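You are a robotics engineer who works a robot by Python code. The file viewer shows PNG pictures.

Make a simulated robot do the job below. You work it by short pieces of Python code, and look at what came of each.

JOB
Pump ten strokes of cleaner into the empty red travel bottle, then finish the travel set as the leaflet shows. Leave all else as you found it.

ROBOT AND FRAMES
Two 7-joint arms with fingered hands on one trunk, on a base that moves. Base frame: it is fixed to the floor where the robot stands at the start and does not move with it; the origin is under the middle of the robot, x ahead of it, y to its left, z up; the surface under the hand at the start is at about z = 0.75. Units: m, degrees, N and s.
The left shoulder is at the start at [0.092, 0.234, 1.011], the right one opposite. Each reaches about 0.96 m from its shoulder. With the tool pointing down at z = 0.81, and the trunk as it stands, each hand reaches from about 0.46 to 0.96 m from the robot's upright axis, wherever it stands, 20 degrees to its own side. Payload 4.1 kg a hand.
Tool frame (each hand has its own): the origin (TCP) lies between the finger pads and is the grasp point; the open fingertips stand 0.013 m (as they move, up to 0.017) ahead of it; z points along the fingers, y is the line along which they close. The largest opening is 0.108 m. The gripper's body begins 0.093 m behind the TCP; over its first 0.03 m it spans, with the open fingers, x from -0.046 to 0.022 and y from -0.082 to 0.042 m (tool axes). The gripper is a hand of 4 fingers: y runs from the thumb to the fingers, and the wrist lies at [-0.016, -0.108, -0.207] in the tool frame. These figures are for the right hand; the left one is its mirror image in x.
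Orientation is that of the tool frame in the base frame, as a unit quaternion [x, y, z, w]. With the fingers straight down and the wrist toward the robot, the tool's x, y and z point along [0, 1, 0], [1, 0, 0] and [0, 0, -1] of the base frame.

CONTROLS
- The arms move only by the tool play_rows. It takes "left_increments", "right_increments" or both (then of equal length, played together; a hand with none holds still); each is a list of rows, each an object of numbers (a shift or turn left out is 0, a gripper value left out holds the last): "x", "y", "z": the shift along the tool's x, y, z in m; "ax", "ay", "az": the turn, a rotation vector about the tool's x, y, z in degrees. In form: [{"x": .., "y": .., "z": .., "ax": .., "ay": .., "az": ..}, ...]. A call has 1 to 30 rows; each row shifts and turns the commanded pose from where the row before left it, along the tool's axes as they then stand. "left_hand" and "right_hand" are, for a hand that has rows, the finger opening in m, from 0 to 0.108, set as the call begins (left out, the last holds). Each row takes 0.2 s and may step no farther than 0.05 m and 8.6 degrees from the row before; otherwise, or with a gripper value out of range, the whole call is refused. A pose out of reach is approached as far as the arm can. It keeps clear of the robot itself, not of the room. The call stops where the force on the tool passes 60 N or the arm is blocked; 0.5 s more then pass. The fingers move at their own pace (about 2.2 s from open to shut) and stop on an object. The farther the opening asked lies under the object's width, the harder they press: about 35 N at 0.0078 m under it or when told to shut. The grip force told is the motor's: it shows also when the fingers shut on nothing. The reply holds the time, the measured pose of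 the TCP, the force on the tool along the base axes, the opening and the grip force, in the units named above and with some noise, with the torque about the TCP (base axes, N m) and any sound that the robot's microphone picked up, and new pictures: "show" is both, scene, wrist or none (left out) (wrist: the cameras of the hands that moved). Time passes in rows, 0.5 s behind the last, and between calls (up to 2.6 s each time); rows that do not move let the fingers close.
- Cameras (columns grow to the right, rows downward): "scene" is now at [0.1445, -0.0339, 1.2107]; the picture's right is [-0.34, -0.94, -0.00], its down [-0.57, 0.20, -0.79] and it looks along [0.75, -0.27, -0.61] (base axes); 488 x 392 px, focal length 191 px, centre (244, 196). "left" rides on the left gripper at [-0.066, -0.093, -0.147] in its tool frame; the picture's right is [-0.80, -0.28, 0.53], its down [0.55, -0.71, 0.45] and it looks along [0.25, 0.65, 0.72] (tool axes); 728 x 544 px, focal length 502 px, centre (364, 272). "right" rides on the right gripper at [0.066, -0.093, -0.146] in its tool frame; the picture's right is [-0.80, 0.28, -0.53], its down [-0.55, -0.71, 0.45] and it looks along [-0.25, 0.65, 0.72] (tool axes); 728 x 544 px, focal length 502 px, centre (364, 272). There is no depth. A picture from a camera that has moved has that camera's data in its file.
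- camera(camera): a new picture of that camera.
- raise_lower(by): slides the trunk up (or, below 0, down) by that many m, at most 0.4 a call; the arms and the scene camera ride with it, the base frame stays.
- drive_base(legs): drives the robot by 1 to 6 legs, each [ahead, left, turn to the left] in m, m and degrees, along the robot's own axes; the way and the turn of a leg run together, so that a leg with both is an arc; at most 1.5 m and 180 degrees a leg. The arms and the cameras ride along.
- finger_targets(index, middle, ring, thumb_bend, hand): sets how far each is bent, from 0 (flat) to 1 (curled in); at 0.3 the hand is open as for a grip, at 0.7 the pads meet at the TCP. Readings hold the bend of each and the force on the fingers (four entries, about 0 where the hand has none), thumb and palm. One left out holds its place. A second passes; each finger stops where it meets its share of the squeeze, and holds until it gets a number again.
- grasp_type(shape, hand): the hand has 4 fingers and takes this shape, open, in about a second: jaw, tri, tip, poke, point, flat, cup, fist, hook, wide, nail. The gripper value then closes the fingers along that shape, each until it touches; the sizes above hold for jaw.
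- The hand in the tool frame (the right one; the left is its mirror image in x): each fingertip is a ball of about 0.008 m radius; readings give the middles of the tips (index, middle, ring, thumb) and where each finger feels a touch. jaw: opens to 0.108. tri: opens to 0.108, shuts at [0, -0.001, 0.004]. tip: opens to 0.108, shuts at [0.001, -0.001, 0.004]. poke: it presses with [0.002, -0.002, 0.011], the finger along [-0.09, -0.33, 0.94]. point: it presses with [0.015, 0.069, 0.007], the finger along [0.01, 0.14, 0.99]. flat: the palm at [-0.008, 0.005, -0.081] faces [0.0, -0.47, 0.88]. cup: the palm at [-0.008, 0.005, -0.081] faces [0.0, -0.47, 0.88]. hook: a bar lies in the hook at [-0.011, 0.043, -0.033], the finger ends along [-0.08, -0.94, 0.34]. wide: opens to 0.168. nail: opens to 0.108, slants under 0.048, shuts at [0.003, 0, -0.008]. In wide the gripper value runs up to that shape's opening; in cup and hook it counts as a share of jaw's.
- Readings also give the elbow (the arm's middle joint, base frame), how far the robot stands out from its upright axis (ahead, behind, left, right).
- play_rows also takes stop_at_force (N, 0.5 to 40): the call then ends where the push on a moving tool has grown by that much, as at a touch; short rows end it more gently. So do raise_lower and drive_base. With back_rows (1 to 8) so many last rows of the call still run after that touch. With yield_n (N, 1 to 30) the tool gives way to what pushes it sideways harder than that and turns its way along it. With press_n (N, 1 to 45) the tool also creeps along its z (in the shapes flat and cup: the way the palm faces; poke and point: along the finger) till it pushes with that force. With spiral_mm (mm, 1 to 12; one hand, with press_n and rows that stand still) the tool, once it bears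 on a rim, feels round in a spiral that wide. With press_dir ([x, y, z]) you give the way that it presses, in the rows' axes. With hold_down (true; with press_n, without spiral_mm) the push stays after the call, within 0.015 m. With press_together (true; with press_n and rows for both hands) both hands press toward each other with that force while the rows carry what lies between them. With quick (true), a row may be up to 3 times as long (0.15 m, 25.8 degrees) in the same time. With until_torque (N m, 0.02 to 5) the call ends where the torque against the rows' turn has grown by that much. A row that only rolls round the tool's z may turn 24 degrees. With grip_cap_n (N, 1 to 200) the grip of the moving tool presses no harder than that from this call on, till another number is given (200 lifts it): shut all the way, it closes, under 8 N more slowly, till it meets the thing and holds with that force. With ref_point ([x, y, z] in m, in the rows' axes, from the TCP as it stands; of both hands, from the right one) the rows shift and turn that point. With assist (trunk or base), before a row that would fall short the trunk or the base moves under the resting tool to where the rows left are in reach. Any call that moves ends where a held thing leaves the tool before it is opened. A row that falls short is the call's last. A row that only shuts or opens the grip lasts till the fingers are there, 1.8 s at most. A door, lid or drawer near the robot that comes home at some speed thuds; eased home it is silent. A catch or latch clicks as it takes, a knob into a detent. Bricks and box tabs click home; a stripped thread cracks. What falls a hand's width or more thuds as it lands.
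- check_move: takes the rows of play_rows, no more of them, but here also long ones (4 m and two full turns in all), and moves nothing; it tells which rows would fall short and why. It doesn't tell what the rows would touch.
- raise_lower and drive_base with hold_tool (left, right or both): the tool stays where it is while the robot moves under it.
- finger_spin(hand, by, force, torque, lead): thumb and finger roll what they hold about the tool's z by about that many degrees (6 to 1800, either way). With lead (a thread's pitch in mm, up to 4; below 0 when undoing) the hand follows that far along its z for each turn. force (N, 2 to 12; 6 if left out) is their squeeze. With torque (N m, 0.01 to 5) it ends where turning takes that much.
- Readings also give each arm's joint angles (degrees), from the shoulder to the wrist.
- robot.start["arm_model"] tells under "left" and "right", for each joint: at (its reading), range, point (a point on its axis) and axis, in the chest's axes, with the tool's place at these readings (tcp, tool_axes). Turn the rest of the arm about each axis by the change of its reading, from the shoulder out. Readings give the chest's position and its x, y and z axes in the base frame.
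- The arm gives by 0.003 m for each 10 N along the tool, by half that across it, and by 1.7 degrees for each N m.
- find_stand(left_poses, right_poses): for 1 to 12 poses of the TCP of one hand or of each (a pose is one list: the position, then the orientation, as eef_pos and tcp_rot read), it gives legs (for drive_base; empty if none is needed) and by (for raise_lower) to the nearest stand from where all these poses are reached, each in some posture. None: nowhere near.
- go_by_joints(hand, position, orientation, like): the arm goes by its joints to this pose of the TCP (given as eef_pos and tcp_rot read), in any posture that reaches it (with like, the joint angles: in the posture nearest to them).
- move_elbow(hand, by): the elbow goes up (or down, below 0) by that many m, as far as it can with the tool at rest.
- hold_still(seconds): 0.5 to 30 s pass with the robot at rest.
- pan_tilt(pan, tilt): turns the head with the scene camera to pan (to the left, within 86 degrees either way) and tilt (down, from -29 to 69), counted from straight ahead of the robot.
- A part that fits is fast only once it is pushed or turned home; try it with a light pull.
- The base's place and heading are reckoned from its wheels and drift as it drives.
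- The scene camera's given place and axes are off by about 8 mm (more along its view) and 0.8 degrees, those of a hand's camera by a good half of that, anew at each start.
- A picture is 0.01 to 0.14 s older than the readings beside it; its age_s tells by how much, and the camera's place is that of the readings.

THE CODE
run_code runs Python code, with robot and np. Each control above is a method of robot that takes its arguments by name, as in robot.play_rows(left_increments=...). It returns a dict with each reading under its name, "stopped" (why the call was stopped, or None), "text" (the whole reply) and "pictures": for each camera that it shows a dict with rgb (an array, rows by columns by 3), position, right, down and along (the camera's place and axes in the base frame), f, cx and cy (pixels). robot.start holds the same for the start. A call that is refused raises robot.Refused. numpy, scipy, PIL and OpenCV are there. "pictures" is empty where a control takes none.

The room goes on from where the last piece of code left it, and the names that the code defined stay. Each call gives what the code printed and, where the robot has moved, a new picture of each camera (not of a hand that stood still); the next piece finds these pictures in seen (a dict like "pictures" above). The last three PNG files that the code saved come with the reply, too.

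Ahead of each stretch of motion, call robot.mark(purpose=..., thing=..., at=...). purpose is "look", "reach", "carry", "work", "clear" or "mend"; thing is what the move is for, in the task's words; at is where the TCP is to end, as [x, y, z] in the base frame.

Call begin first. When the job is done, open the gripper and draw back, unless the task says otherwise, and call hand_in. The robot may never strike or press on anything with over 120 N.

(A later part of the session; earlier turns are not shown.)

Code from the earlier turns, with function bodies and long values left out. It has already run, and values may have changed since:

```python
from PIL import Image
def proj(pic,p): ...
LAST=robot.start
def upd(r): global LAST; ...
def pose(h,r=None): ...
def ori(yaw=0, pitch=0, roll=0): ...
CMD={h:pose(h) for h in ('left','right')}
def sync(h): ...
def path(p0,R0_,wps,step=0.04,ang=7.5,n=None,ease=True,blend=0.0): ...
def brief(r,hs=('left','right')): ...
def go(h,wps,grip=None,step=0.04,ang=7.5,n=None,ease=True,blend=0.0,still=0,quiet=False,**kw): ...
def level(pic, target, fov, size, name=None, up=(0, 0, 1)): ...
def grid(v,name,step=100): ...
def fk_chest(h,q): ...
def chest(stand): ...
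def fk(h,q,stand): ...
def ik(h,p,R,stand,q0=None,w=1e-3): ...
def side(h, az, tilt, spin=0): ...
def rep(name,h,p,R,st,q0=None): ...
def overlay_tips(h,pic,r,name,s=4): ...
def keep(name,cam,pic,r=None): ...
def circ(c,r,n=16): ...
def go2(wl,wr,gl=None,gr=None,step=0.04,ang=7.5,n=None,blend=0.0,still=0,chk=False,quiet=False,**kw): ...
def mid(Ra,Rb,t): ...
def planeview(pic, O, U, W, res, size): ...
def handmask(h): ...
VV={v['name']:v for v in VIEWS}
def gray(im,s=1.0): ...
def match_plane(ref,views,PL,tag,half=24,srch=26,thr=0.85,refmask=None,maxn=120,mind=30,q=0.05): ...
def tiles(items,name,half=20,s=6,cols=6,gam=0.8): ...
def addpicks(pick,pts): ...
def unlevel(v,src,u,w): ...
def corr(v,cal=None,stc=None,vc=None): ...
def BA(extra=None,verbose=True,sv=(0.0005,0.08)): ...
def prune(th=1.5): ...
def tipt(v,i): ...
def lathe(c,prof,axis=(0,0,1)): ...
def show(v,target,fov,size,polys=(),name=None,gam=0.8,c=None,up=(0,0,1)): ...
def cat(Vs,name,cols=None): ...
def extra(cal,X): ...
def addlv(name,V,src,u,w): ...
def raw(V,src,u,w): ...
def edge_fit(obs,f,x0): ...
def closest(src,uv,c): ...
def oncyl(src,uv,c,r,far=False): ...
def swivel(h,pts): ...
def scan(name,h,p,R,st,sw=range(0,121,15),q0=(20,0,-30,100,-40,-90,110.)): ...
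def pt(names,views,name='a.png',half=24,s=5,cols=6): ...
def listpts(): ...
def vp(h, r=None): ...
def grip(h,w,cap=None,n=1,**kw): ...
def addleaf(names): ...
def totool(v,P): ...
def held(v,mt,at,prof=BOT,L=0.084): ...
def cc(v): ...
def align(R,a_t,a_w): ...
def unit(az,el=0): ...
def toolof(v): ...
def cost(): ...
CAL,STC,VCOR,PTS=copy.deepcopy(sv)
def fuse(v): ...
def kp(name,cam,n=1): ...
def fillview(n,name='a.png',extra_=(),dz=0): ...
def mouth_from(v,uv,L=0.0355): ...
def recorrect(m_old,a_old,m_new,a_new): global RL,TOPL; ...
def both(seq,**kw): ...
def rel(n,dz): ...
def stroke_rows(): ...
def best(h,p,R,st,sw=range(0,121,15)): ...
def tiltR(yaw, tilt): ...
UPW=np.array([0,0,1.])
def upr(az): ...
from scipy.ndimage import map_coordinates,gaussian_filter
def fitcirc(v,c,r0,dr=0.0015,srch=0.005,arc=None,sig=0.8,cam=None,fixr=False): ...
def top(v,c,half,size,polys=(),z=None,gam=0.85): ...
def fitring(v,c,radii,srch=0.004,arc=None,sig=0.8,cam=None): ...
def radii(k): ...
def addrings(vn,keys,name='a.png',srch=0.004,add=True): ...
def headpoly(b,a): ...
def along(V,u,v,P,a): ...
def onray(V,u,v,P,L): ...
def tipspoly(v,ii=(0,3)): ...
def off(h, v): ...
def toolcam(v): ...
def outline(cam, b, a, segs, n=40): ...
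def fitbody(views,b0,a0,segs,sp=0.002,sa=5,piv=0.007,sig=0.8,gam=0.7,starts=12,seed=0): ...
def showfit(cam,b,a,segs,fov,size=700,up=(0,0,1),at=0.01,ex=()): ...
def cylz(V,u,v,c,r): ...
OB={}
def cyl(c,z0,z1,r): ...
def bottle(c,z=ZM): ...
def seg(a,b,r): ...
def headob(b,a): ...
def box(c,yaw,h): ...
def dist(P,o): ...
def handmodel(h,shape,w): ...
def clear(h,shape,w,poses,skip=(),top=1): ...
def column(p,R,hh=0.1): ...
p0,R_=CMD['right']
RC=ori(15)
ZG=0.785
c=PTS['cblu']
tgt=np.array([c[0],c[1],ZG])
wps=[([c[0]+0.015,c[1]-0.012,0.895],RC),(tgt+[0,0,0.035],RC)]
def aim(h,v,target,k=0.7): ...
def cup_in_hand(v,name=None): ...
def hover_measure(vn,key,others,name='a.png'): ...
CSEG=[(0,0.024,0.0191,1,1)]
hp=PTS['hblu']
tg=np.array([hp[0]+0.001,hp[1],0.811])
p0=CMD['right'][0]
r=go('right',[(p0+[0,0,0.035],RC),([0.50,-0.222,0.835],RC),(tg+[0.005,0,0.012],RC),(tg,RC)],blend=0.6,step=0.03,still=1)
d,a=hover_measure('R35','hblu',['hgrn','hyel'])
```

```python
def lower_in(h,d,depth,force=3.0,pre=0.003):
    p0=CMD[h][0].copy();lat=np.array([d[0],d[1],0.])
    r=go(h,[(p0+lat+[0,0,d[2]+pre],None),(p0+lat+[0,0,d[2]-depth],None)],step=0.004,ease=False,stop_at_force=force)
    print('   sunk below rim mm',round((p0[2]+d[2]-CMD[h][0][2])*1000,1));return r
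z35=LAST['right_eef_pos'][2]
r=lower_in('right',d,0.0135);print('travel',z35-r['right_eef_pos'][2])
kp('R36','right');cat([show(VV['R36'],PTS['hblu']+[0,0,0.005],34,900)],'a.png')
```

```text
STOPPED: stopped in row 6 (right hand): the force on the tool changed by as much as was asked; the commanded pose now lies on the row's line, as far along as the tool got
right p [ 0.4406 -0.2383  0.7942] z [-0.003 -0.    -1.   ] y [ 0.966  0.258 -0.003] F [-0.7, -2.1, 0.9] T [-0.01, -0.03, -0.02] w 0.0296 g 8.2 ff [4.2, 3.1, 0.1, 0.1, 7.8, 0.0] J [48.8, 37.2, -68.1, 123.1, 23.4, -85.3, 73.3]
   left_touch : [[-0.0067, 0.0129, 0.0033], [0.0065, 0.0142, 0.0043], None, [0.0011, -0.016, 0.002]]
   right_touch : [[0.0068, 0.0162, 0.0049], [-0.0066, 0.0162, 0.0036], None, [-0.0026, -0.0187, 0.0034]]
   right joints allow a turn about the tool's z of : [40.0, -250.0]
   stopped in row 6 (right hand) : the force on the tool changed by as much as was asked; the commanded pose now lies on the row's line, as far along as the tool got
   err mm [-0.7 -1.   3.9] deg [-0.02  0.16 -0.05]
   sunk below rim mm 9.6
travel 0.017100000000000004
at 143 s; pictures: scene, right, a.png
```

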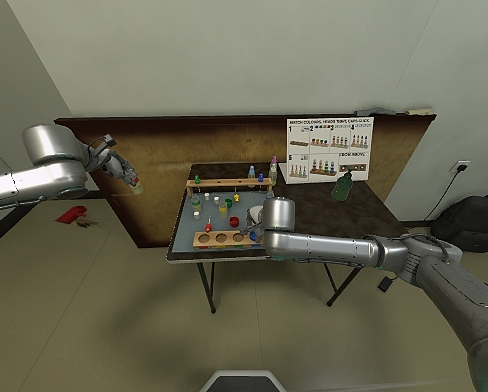

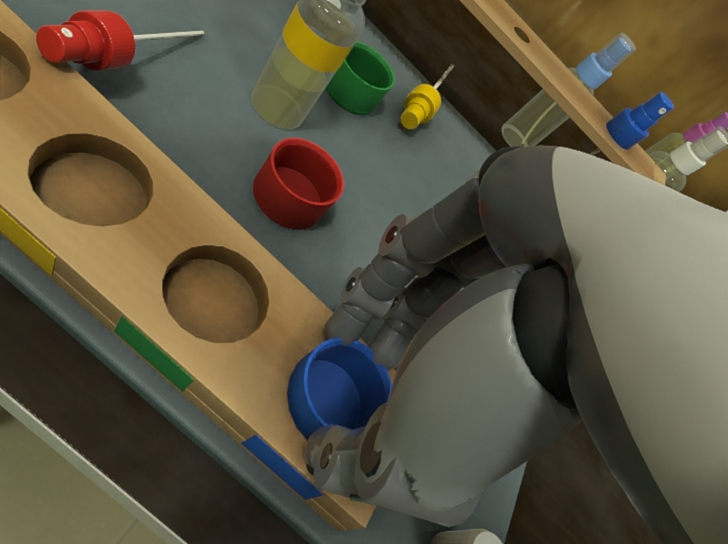

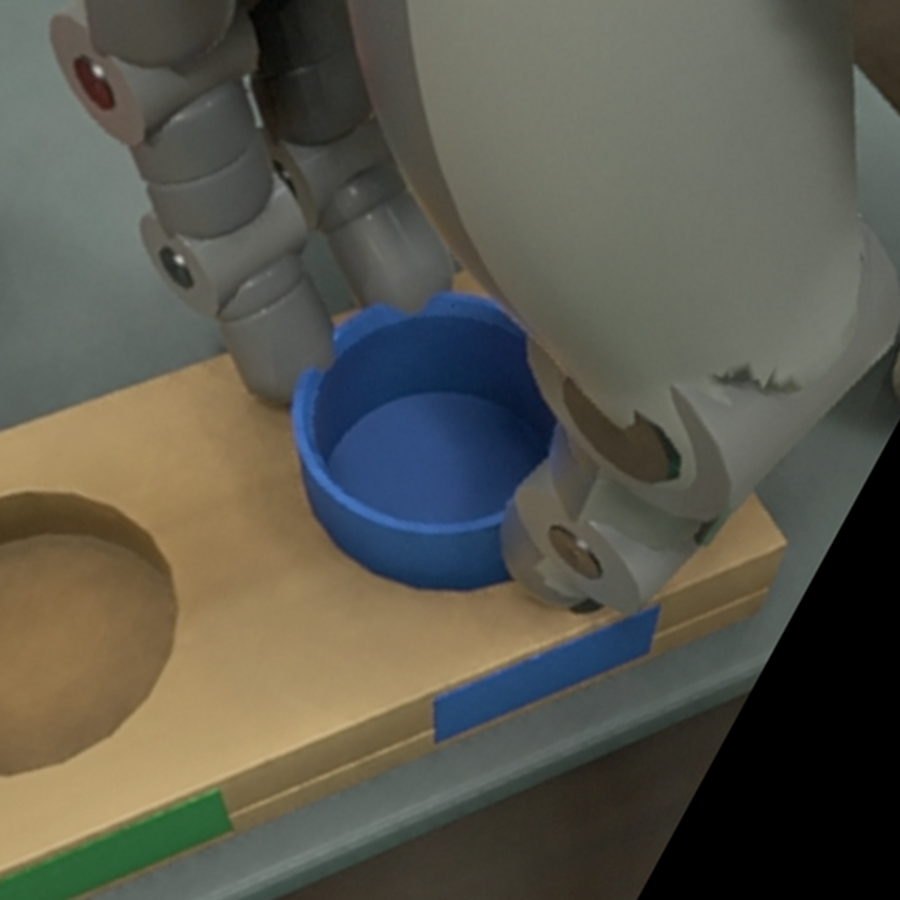

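```python
def press(h,n,rows=4,shift=(0,0,0),**kw):
    p0=pose(h)[0];d=CMD[h][1].inv().apply(shift)
    r=upd(robot.play_rows(**{h+'_increments':[dict(x=float(d[0]),y=float(d[1]),z=float(d[2]))]+[dict(x=0.)]*(rows-1)},press_n=n,**kw));sync(h)
    brief(r,(h,));print('   moved mm',((pose(h)[0]-p0)*1000).round(1));return r
robot.mark(purpose='work',thing='blue cup, press home',at=[hp[0],hp[1],0.792])
r=press('right',8,4,shift=(-0.0005,-0.0008,0));print(r['text'][-600:])
kp('R37','right');cat([show(VV['R37'],PTS['hblu']+[0,0,0.005],34,900)],'a.png')
```

```text
right p [ 0.4403 -0.2369  0.7922] z [-0.003  0.002 -1.   ] y [ 0.966  0.258 -0.002] F [-1.6, -0.4, 8.1] T [-0.04, 0.05, -0.01] w 0.0307 g 8.1 ff [5.0, 3.9, 0.0, 0.0, 10.2, 0.0] J [48.6, 37.2, -68.2, 122.8, 23.2, -85.0, 73.2]
   left_mean force : [0.07, 0.06, -0.39]
   left_touch : [[-0.0072, 0.0131, 0.0024], [0.0072, 0.0142, 0.004], None, [0.0012, -0.0156, 0.0035]]
   right_mean force : [-0.41, 0.06, 7.89]
   right_touch : [[0.0063, 0.0161, 0.0038], [-0.0073, 0.0172, 0.0041], None, [-0.0006, -0.0214, 0.0055]]
   right joints allow a turn about the tool's z of : [40.0, -250.0]
   moved mm [-0.3  1.4 -2. ]
 -0.0051, -0.0712], [-0.0015, -0.0251, 0.003]]
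right_touch: [[0.0063, 0.0161, 0.0038], [-0.0073, 0.0172, 0.0041], -, [-0.0006, -0.0214, 0.0055]]
right_joint angles: [48.6, 37.2, -68.2, 122.8, 23.2, -85.0, 73.2]
right_elbow: [0.2474, -0.6066, 0.9425]
right joints allow a turn about the tool's z of: [40.0, -250.0]
trunk travel left (down, up): [-0.638, 0.302]
robot x, y, heading: [-0.1226, -0.1995, -0.3]
stands out: [0.688, 0.289, 0.67, 0.471]
chest position: [-0.1188, -0.198, 1.1318]
chest axes: [[1.0, -0.0032, -0.0028], [0.0032, 1.0, -0.0012], [0.0028, 0.0012, 1.0]]
head pan, tilt: [0.0, 42.1]
at 145 s; pictures: scene, a.png
```

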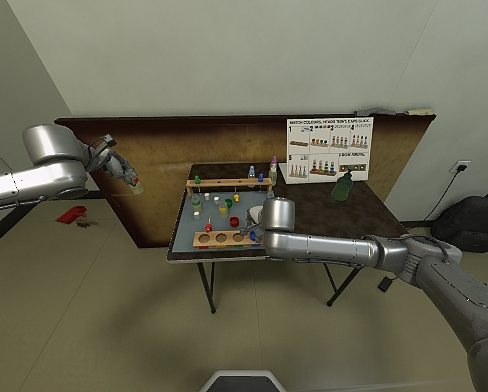

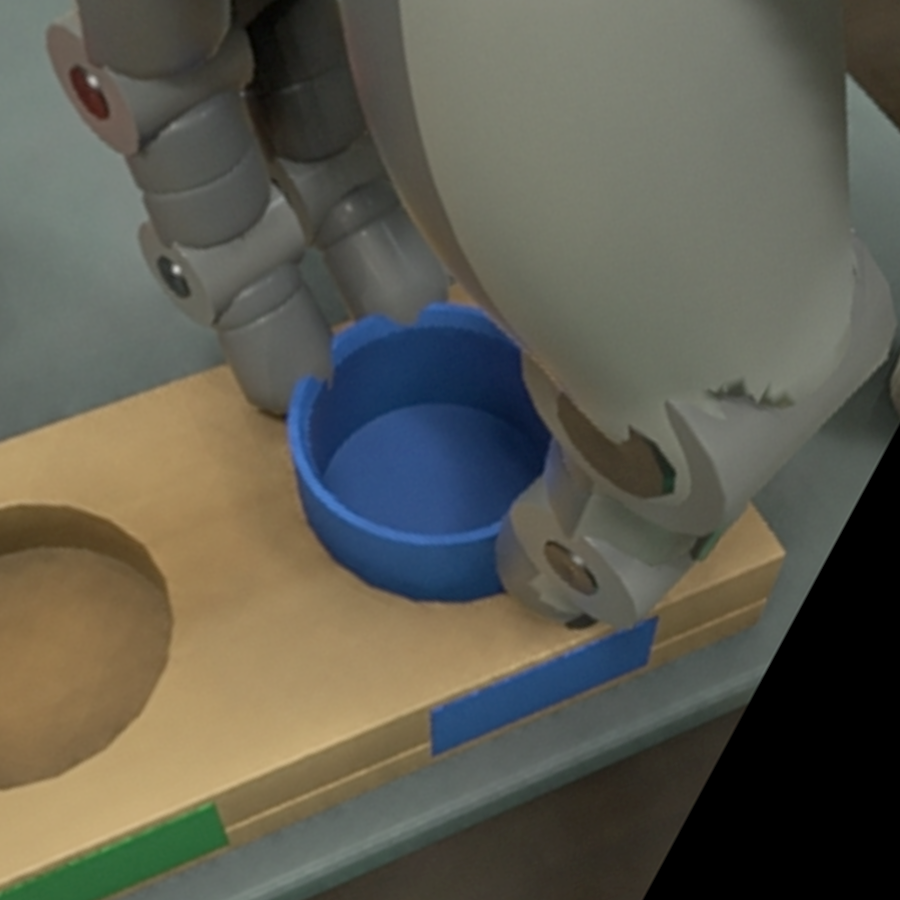

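```python
z0=pose('right')[0][2];pz=CMD['right'][0].copy()
r=go('right',[(pz+[0,0,0.004],None)],n=2,still=2);print('rose',pose('right')[0][2]-z0)
kp('R38','right');cat([show(VV['R38'],PTS['hblu']+[0,0,0.005],34,900)],'a.png')
```

```text
right p [ 0.4413 -0.2372  0.7936] z [-0.004  0.001 -1.   ] y [ 0.966  0.258 -0.004] F [0.2, 0.8, 3.3] T [-0.02, 0.0, 0.02] w 0.0304 g 8.4 ff [4.8, 3.8, 0.1, 0.0, 8.1, 0.0] J [48.7, 37.2, -68.1, 123.0, 23.3, -85.2, 73.1]
   left_mean force : [-0.13, -0.08, -0.22]
   left_touch : [[-0.0063, 0.0129, 0.003], [0.0079, 0.0139, 0.0049], None, [0.0014, -0.015, 0.0031]]
   right_mean force : [-0.42, -0.2, 2.5]
   right_touch : [[0.0065, 0.0173, 0.0039], [-0.0071, 0.0171, 0.0042], None, [-0.0015, -0.0192, 0.0023]]
   right joints allow a turn about the tool's z of : [40.0, -250.0]
   err mm [ 1.  -0.3 -2.6] deg [-0.09  0.07  0.  ]
rose 0.0013999999999999568
at 146 s; pictures: scene, a.png
```

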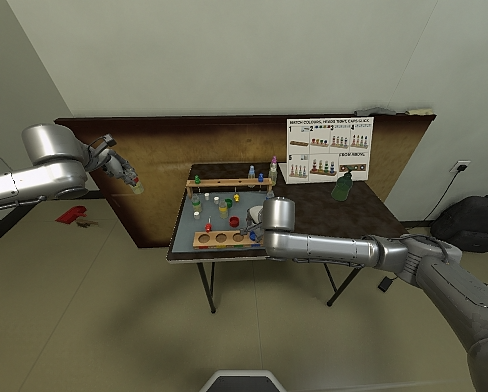

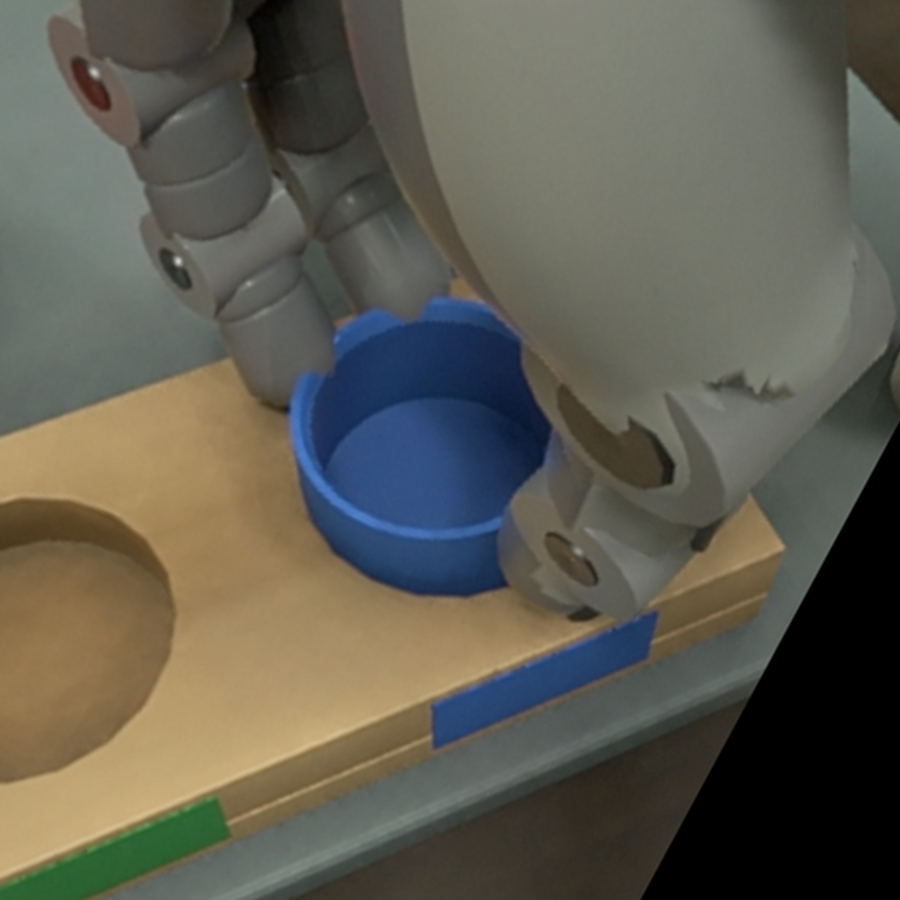

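```python
z0=pose('right')[0][2]
r=go('right',[(CMD['right'][0]+[0,0,0.0042],None)],n=2,still=2);print('rose',pose('right')[0][2]-z0)
kp('R39','right');cat([show(VV['R39'],PTS['hblu']+[0,0,0.005],34,900)],'a.png')
```

```text
right p [ 0.4401 -0.237   0.796 ] z [-0.003 -0.    -1.   ] y [ 0.966  0.258 -0.003] F [0.1, -0.6, -0.7] T [-0.02, 0.01, -0.02] w 0.0304 g 8.0 ff [4.9, 3.8, 0.1, 0.0, 7.7, 0.0] J [48.9, 37.3, -67.8, 123.5, 23.7, -85.7, 73.1]
   left_mean force : [0.28, 0.13, -0.28]
   left_touch : [[-0.0065, 0.013, 0.003], [0.0072, 0.014, 0.0053], None, [0.0012, -0.0154, 0.0033]]
   right_mean force : [0.06, 0.03, 0.14]
   right_touch : [[0.0067, 0.0168, 0.0043], [-0.0062, 0.0169, 0.0036], None, [-0.002, -0.0188, 0.0034]]
   right joints allow a turn about the tool's z of : [40.0, -250.0]
   err mm [-0.2 -0.1 -4.4] deg [-0.16 -0.02  0.  ]
rose 0.0024000000000000687
at 147 s; pictures: scene, right, a.png
```

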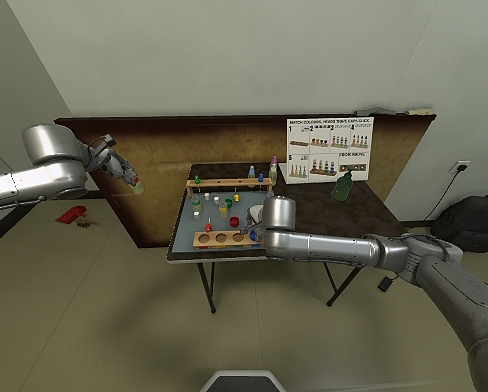

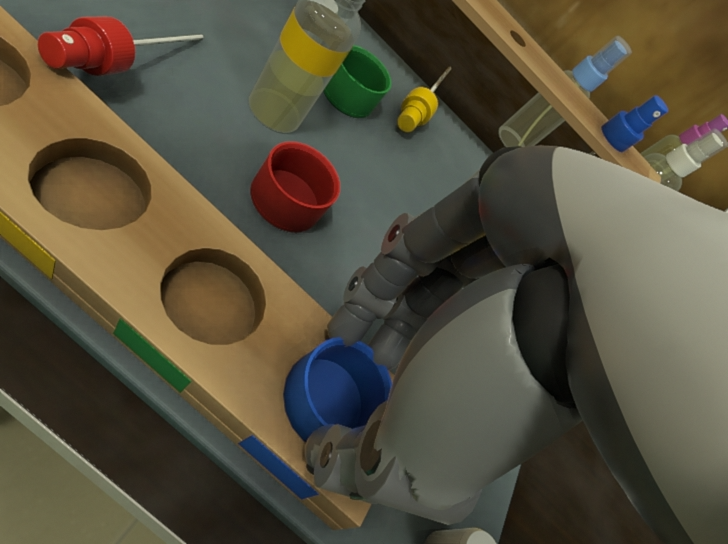

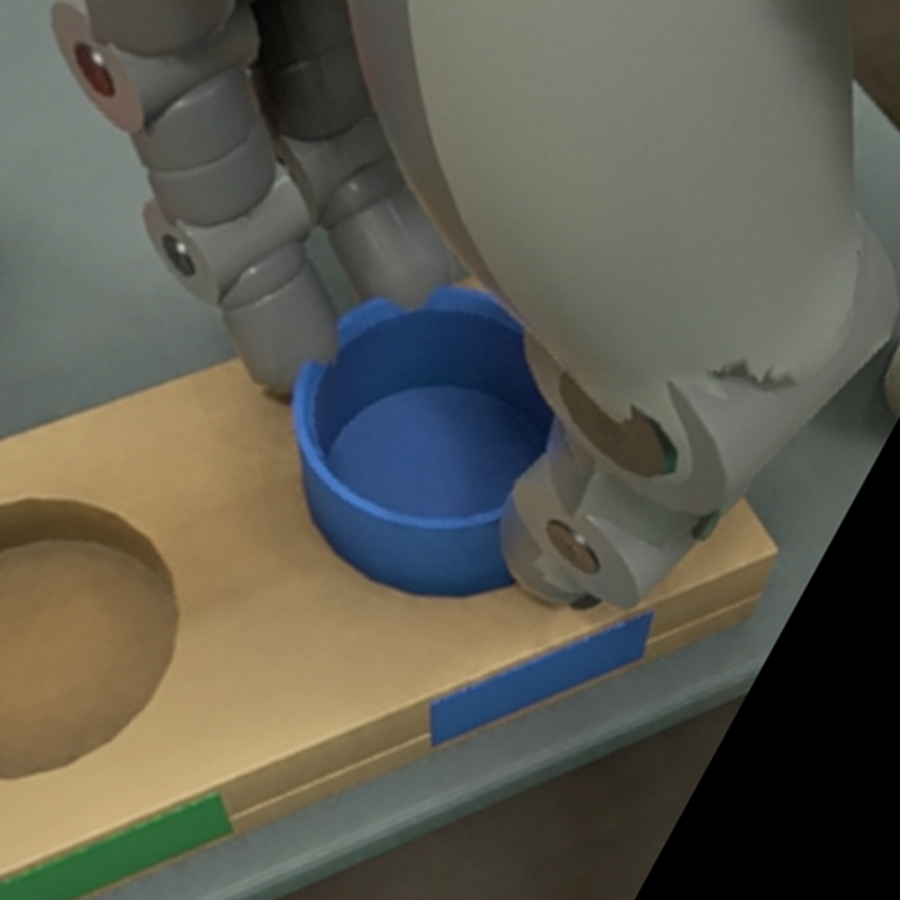

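```python
def scan_z(v,c,r_,zs,arc,cam=None,sig=0.7):
    cam=cam or corr(v);im=gaussian_filter(255*(v['rgb']/255.)**0.7,(sig,sig,0));az=np.degrees(np.arctan2(*(cam['position']-c)[1::-1]))
    a=np.radians(az+np.linspace(*arc,40));N=np.c_[np.cos(a),np.sin(a),0*a];out=[]
    for z in zs:
        g=[]
        for e in(0.0003,-0.0003):
            q=proj(cam,np.array([c[0],c[1],z+e])+r_*N)-.5;g.append(np.stack([map_coordinates(im[...,k],[q[:,1],q[:,0]],order=1) for k in range(3)],-1))
        out.append(np.sqrt(np.linalg.norm(g[0]-g[1],axis=1)).mean())
    out=np.array(out);pk=[i for i in range(1,len(zs)-1) if out[i]>out[i-1] and out[i]>=out[i+1]];pk.sort(key=lambda i:-out[i]);return [(round(zs[i]-c[2],4),round(out[i],1)) for i in pk[:3]]
for n,k in(('R29','hblu'),('R29','hgrn'),('R39','hgrn'),('R39','hyel'),('R35','hgrn')):
    c,s=fitring(VV[n],PTS[k],[.0198]);print(n,k,'floor',scan_z(VV[n],c,.0198,c[2]+np.arange(-0.017,-0.006,0.0002),(150,210)))
for n,k in(('R29','cblu'),('R26','cgrn'),('R39','cred'),('R35','cred')):
    c,s=fitring(VV[n],PTS[k],[.0191,.0168]);print(n,k,'bottom',scan_z(VV[n],c,.0189,c[2]+np.arange(-0.03,-0.018,0.0002),(-40,40)))
for n in('R36','R37','R38','R39'):
    v=VV[n];c1,s=fitring(v,PTS['hgrn'],[.0198]);c=PTS['hblu']+c1-PTS['hgrn'];print(n,'rim outer near edge',scan_z(v,c,.0191,c[2]+np.arange(0.008,0.02,0.0002),(-50,10)))
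```

```text
R29 hblu floor [(np.float64(-0.0116), np.float64(5.2)), (np.float64(-0.0148), np.float64(1.8)), (np.float64(-0.0088), np.float64(1.7))]
R29 hgrn floor [(np.float64(-0.0116), np.float64(5.7)), (np.float64(-0.015), np.float64(5.4)), (np.float64(-0.0066), np.float64(1.8))]
R39 hgrn floor [(np.float64(-0.011), np.float64(4.5)), (np.float64(-0.0156), np.float64(1.7))]
R39 hyel floor [(np.float64(-0.0112), np.float64(4.9)), (np.float64(-0.0146), np.float64(2.1)), (np.float64(-0.0094), np.float64(1.1))]
R35 hgrn floor [(np.float64(-0.0108), np.float64(4.5)), (np.float64(-0.0156), np.float64(1.7))]
R29 cblu bottom [(np.float64(-0.0234), np.float64(7.0)), (np.float64(-0.022), np.float64(4.0)), (np.float64(-0.0264), np.float64(2.1))]
R26 cgrn bottom [(np.float64(-0.0222), np.float64(5.8)), (np.float64(-0.0202), np.float64(3.3)), (np.float64(-0.0262), np.float64(2.2))]
R39 cred bottom [(np.float64(-0.0218), np.float64(4.7)), (np.float64(-0.0252), np.float64(1.9)), (np.float64(-0.019), np.float64(1.2))]
R35 cred bottom [(np.float64(-0.0218), np.float64(4.7)), (np.float64(-0.026), np.float64(1.8))]
R36 rim outer near edge [(np.float64(0.0156), np.float64(4.0)), (np.float64(0.013), np.float64(3.7)), (np.float64(0.0084), np.float64(1.3))]
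R37 rim outer near edge [(np.float64(0.0152), np.float64(3.8)), (np.float64(0.0132), np.float64(3.5)), (np.float64(0.0124), np.float64(3.5))]
R38 rim outer near edge [(np.float64(0.0156), np.float64(4.2)), (np.float64(0.013), np.float64(4.0)), (np.float64(0.0082), np.float64(1.3))]
R39 rim outer near edge [(np.float64(0.0186), np.float64(4.3)), (np.float64(0.0162), np.float64(4.1)), (np.float64(0.009), np.float64(1.2))]
at 147 s; pictures: none, as the robot has not moved
```

```python
sync('right')
r=go('right',[(CMD['right'][0]-[0,0,0.003],None)],n=1,quiet=True,grip_cap_n=14)
r=press('right',17,4)
kp('R40','right')
v=VV['R40'];c1,s=fitring(v,PTS['hgrn'],[.0198]);c=PTS['hblu']+c1-PTS['hgrn'];print((c1-PTS['hgrn'])*1000,'rim',scan_z(v,c,.0191,c[2]+np.arange(0.008,0.02,0.0002),(-50,10)))
cat([show(VV['R40'],PTS['hblu']+[0,0,0.005],34,900)],'a.png')
```

```text
right p [ 0.4402 -0.2363  0.7915] z [ 0.002  0.003 -1.   ] y [0.966 0.258 0.003] F [0.4, -2.0, 17.0] T [0.0, 0.15, 0.03] w 0.0309 g 14.0 ff [10.8, 6.8, 0.0, 0.0, 19.1, 0.1] J [48.4, 37.0, -67.9, 122.6, 23.0, -84.9, 72.9]
   left_mean force : [-0.04, 0.12, -0.29]
   left_touch : [[-0.0065, 0.0133, 0.0022], [0.0063, 0.0138, 0.0052], None, [0.0005, -0.0158, 0.0033]]
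   right_mean force : [-0.16, -0.83, 13.53]
   right_touch : [[0.0081, 0.0181, 0.0076], [-0.0079, 0.0155, 0.0049], None, [0.0002, -0.0218, 0.0061]]
   right joints allow a turn about the tool's z of : [40.0, -250.0]
   moved mm [ 0.8  0.9 -3.4]
[-0.3326  0.1336  0.    ] rim [(np.float64(0.0148), np.float64(3.8)), (np.float64(0.0122), np.float64(3.5)), (np.float64(0.0128), np.float64(3.4))]
at 149 s; pictures: scene, right, a.png
```

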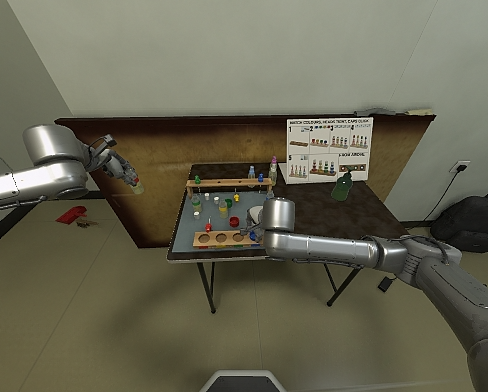

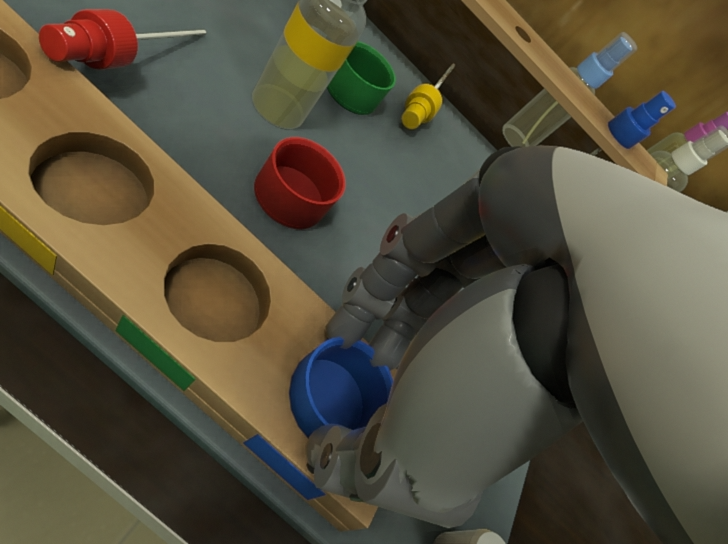

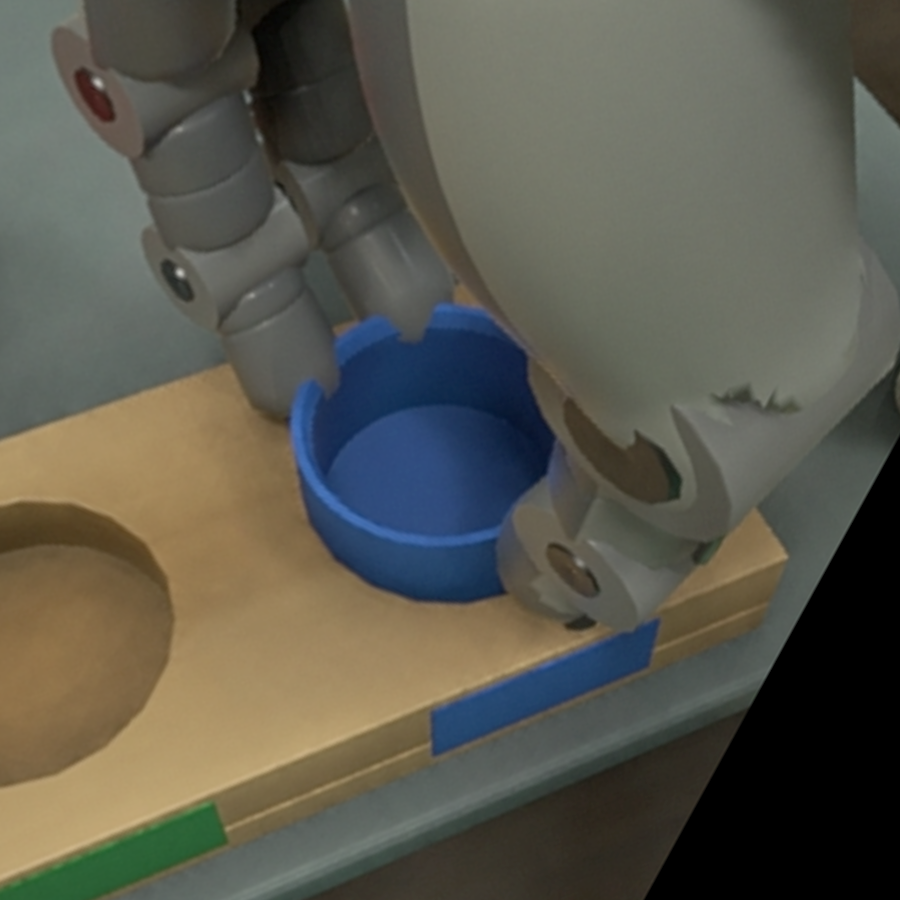

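```python
def sync(h):
    p,R=pose(h);F=np.array(LAST.get(h+'_mean force',LAST[h+'_ft_force']),float)
    if abs(LAST[h+'_ft_force'][2]-F[2])>2: F=np.array(LAST[h+'_ft_force'],float)
    CMD[h]=(p-F*[0.0003,0.0003,0.00055]*(np.abs(F)>1.5),R)
sync('right');NV=[40]
def nm(h):
    NV[0]+=1;return h[0].upper()+str(NV[0])
def look(h):
    n=nm(h);kp(n,h);return n
def release(h,w,unload=0.0):
    p,R=CMD[h];return go(h,[(p+[0,0,unload],R)],grip=w,n=1,still=1,quiet=True)
def pick_cup(k,R,via,w=0.054,name='a.png'):
    c=PTS[k];tgt=np.array([c[0],c[1],ZG])
    robot.mark(purpose='reach',thing=dict(cyel='yellow',cred='red',cgrn='green')[k]+' cup',at=tgt.tolist())
    wps=via+[(tgt+[0,0,0.03],R)]
    print(clear('right','tri',w,path(*CMD['right'],wps,step=0.008,ang=3,blend=2)[4:],top=3))
    r=go('right',wps,grip=w,blend=0.7,still=1);n=look('right')
    cf,s=fitring(VV[n],c,[.0191,.0168],0.004);print('cup seen at',((cf-c)*1000).round(1),s)
    cat([show(VV[n],c,50,800,[circ(cf,.0191,36)])],name)
    return cf-c,n
def grab_cup(k,R,dv,n):
    c=PTS[k]+dv;tgt=np.array([c[0],c[1],ZG])+R.apply([0,0.001,0]);p,_=VV[n]['tool']
    r=go('right',[(CMD['right'][0]+tgt-p,R)],step=0.012,quiet=True)
    return grip('right',0.0,cap=8,n=2)
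robot.mark(purpose='clear',thing='blue cup',at=[0.44,-0.24,0.83])
r=release('right',0.054,0.007)
OB['cblu']=[cyl(PTS['hblu'],0.767,0.792,0.0191)]
dv,n=pick_cup('cyel',RC,[(CMD['right'][0]+[0,0,0.035],RC),([0.50,-0.295,0.835],RC)])
if np.linalg.norm(dv)<0.003: r=grab_cup('cyel',RC,dv,n)
```

```text
19.3:cblu/thumb 23.9:cyel/index 27.3:bblu/middle
right p [ 0.5171 -0.3156  0.8155] z [-0.007 -0.002 -1.   ] y [ 0.966  0.258 -0.007] F [-0.7, -0.6, -0.5] T [0.0, 0.0, 0.05] w 0.0555 g 0.0 ff [0.0, 0.0, 0.0, 0.1, 0.0, 0.0] J [50.3, 45.7, -61.2, 115.7, 33.5, -74.6, 62.3]
   left_touch : [[-0.0065, 0.013, 0.0031], [0.0074, 0.0134, 0.0048], None, [0.0014, -0.0163, 0.0031]]
   right joints allow a turn about the tool's z of : [110.0, -220.0]
   err mm [-2.2 -2.6  0.5] deg [-0.13  0.39 -0.05]
cup seen at [-0.2 -0.9  0. ] 6.021532413289999
right p [ 0.5224 -0.3114  0.7858] z [-0.007 -0.002 -1.   ] y [ 0.966  0.258 -0.007] F [0.8, 0.0, -0.5] T [0.01, -0.02, -0.03] w 0.0329 g 5.2 ff [1.2, 2.1, 0.0, 0.0, 3.2, 0.0] J [48.4, 43.8, -62.4, 112.4, 30.6, -72.1, 61.9]
   left_mean force : [-0.05, -0.16, -0.23]
   left_touch : [[-0.0071, 0.0129, 0.0023], [0.0072, 0.014, 0.0053], None, [0.0, -0.0158, 0.0031]]
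   right_mean force : [0.34, -0.01, 0.36]
   right_touch : [[0.0065, 0.0179, 0.0038], [-0.0076, 0.0171, 0.0046], None, [-0.003, -0.0184, 0.0026]]
   right joints allow a turn about the tool's z of : [60.0, -220.0]
   tips [[0.0094, 0.0211, 0.0041], [-0.009, 0.0238, 0.0035], [-0.0263, -0.0074, -0.0637], [-0.0017, -0.0256, 0.0029]]
at 155 s; pictures: scene, right, a.png
```

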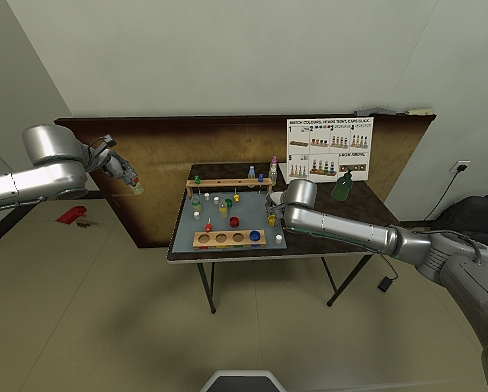

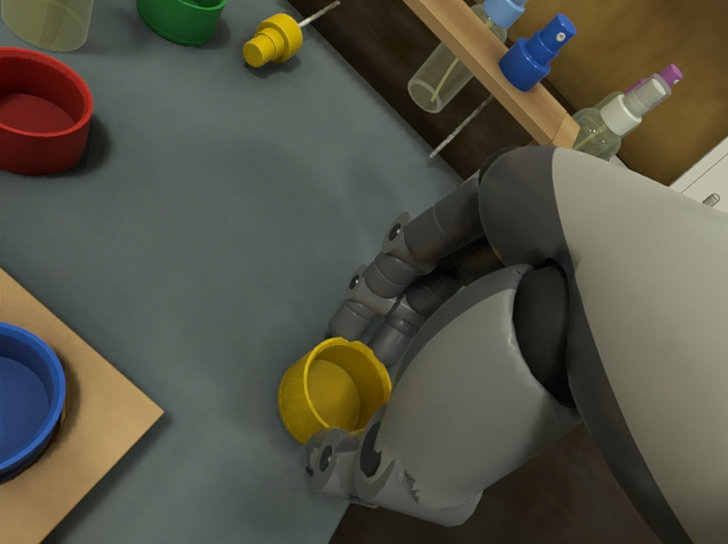

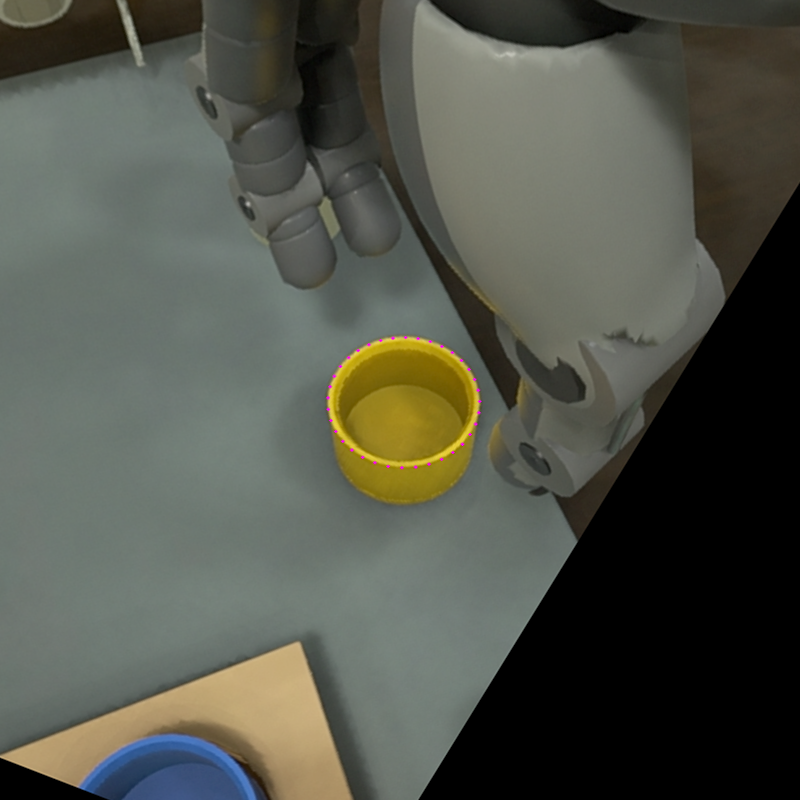

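```python
print(pose('right')); print(pose('left'))
print(list(OB.keys()))
print(PTS)
```

```text
(array([ 0.5224, -0.3114,  0.7858]), Rotation.from_matrix(array([[-0.258 ,  0.9661, -0.0068],
                            [ 0.9661,  0.258 , -0.0023],
                            [-0.0005, -0.0072, -1.    ]])))
(array([0.5199, 0.16  , 0.9708]), Rotation.from_matrix(array([[-0.4583,  0.8643,  0.2073],
                            [ 0.8079,  0.5023, -0.3083],
                            [-0.3705,  0.0262, -0.9284]])))
['bblu', 'byel', 'bgrn', 'cred', 'cyel', 'cgrn', 'cblu', 'cap1', 'cap2', 'cap3', 'cap4', 'Hred', 'Hyel', 'Hblu', 'Hgrn', 'rack', 'holder', 'table', 'mat', 'spray']
{'lf0': array([ 0.8426, -0.4199,  0.8668]), 'lf1': array([ 0.9331, -0.5422,  1.0051]), 'lf2': array([ 0.9198, -0.6182,  0.9719]), 'lf3': array([ 0.9351, -0.5872,  1.0034]), 'lf4': array([ 0.8653, -0.6874,  0.8689]), 'lf5': array([ 0.9287, -0.7164,  0.9741]), 'lf6': array([ 0.9295, -0.4951,  1.0052]), 'lf7': array([ 0.9187, -0.5178,  0.9845]), 'lf8': array([ 0.9311, -0.5183,  1.0052]), 'lf9': array([ 0.9268, -0.4653,  1.0049]), 'lf10': array([ 0.9113, -0.4142,  0.9855]), 'lf11': array([ 0.9409, -0.6395,  1.0052]), 'lf12': array([ 0.9378, -0.6207,  1.0033]), 'lf13': array([ 0.9399, -0.6594,  1.0015]), 'lf14': array([ 0.9311, -0.5597,  0.9997]), 'lf15': array([ 0.9469, -0.7216,  1.0049]), 'lf16': array([ 0.8681, -0.7356,  0.8676]), 'lf17': array([ 0.9442, -0.6798,  1.0056]), 'lf18': array([ 0.9432, -0.6993,  1.0019]), 'lf19': array([ 0.8414, -0.4801,  0.8566]), 'lf20': array([ 0.9077, -0.4747,  0.9707]), 'lf21': array([ 0.9496, -0.7769,  1.0026]), 'lf22': array([ 0.8977, -0.6905,  0.9251]), 'lf23': array([ 0.9018, -0.4159,  0.9689]), 'lf24': array([ 0.9481, -0.7496,  1.0032]), 'lf25': array([ 0.8744, -0.4192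,  0.9205]), 'lf26': array([ 0.8985, -0.6301,  0.9335]), 'lf27': array([ 0.8345, -0.5432,  0.8357]), 'lf28': array([ 0.8908, -0.575 ,  0.929 ]), 'lf29': array([ 0.8981, -0.6699,  0.9282]), 'lf30': array([ 0.8909, -0.5948,  0.9262]), 'lf31': array([ 0.9073, -0.7327,  0.935 ]), 'lf32': array([ 0.8349, -0.6392,  0.8234]), 'lf33': array([ 0.9193, -0.5441,  0.9817]), 'lf34': array([ 0.8908, -0.5348,  0.9343]), 'lf35': array([ 0.8349, -0.6091,  0.828 ]), 'lf36': array([ 0.9242, -0.5986,  0.9819]), 'lf37': array([ 0.921 , -0.5639,  0.9816]), 'lf38': array([ 0.8688, -0.7146,  0.8698]), 'lf39': array([ 0.9222, -0.4387,  1.0008]), 'lf40': array([ 0.8108, -0.5271,  0.7975]), 'lf41': array([ 0.8237, -0.5401,  0.8173]), 'lf42': array([ 0.8234, -0.6254,  0.8057]), 'lf43': array([ 0.9036, -0.6521,  0.9403]), 'lf44': array([ 0.8791, -0.5031,  0.918 ]), 'lf45': array([ 0.8229, -0.5953,  0.8091]), 'lf46': array([ 0.823 , -0.5648,  0.8136]), 'lf47': array([ 0.8108, -0.4365,  0.8097]), 'lf48': array([ 0.8309, -0.5769,  0.8261]), 'lf49': array([ 0.811 , -0.4966,  0.8019]), 'lf50': array([ 0.8187, -0.4557,  0.8209]), 'lf51': array([ 0.8907, -0.5552,  0.9317]), 'lf52': array([ 0.8205, -0.6582,  0.796 ]), 'lf53': array([ 0.8109, -0.4764,  0.8048]), 'lf54': array([ 0.9296, -0.6418,  0.9858]), 'lf55': array([ 0.934 , -0.7009,  0.9863]), 'lf56': array([ 0.928 , -0.6593,  0.9812]), 'lf57': array([ 0.9134, -0.7323,  0.9458]), 'lf58': array([ 0.9326, -0.681 ,  0.9863]), 'lf59': array([ 0.8976, -0.7361,  0.9178]), 'lf60': array([ 0.8042, -0.4489,  0.7962]), 'lf61': array([ 0.8902, -0.6498,  0.9175]), 'lf62': array([ 0.9379, -0.7409,  0.987 ]), 'lf63': array([ 0.8815, -0.6206,  0.9064]), 'lf64': array([ 0.9396, -0.7604,  0.9868]), 'lf65': array([ 0.8023, -0.5091,  0.7854]), 'lf67': array([ 0.8113, -0.6502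,  0.7809]), 'lf68': array([ 0.8881, -0.7213,  0.904 ]), 'lf69': array([ 0.8239, -0.4351,  0.8337]), 'lf70': array([ 0.843 , -0.604 ,  0.8431]), 'lf71': array([ 0.8433, -0.6346,  0.839 ]), 'lf72': array([ 0.8219, -0.4961,  0.8211]), 'lf73': array([ 0.8872, -0.6838,  0.9073]), 'lf74': array([ 0.8247, -0.4756,  0.829 ]), 'lf75': array([ 0.8643, -0.6143,  0.8774]), 'lf76': array([ 0.8558, -0.5163,  0.8769]), 'lf77': array([ 0.8432, -0.5475,  0.8508]), 'lf78': array([ 0.8118, -0.6672,  0.7453]), 'lf79': array([ 0.8505, -0.4945,  0.8703]), 'lf80': array([ 0.8024, -0.4828,  0.7885]), 'rack4': array([ 0.6885, -0.2714,  0.8374]), 'rack3': array([ 0.6838, -0.1815,  0.8374]), 'rack2': array([ 0.6791, -0.0919,  0.8377]), 'matBR': array([ 0.7163, -0.335 ,  0.7584]), 'pink': array([ 0.853 , -0.3485,  0.8613]), 'white': array([ 0.7833, -0.3375,  0.8612]), 'lblue': array([ 0.7661, -0.2351,  0.8582]), 'rackc': array([ 0.7107, -0.317 ,  0.837 ]), 'cap1': array([ 0.6592, -0.0358,  0.7843]), 'grnhead': array([ 0.6745, -0.002 ,  0.8711]), 'redhead': array([ 0.5439, -0.0598,  0.8618]), 'bluehead': array([ 0.5049, -0.2343,  0.862 ]), 'cap2': array([ 0.6342, -0.081 ,  0.7846]), 'cap3': array([ 0.5449, -0.0115,  0.7839]), 'cap4': array([ 0.4342, -0.3233,  0.7846]), 'hred': array([ 0.4291, -0.0591,  0.7787]), 'hyel': array([ 0.4321, -0.1192,  0.779 ]), 'hgrn': array([ 0.4352, -0.1793,  0.7792]), 'hblu': array([ 0.4383, -0.2392,  0.7792]), 'cred': array([ 0.512 , -0.1625,  0.7843]), 'cblu': array([ 0.5765, -0.2004,  0.7838]), 'cyel': array([ 0.5193, -0.313 ,  0.7841]), 'matFR': array([ 0.4088, -0.3517,  0.757 ]), 'dcollar': array([ 0.687 , -0.6406,  0.8775]), 'dtip': array([ 0.7147, -0.6217,  0.8984]), 'redtop': array([ 0.6422, -0.2354,  0.8468]), 'cgrn': array([ 0.6167, -0.1307,  0.7825])}
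at 155 s; pictures: none, as the robot has not moved
```

```python
for c in ['scene','right','left']:
    r=robot.camera(camera=c); im=r['pictures'][c]['rgb']
    Image.fromarray(im).resize((im.shape[1]*2,im.shape[0]*2),Image.LANCZOS).save(c+'.png')
```

```text
at 155 s; pictures: scene.png, right.png, left.png
```

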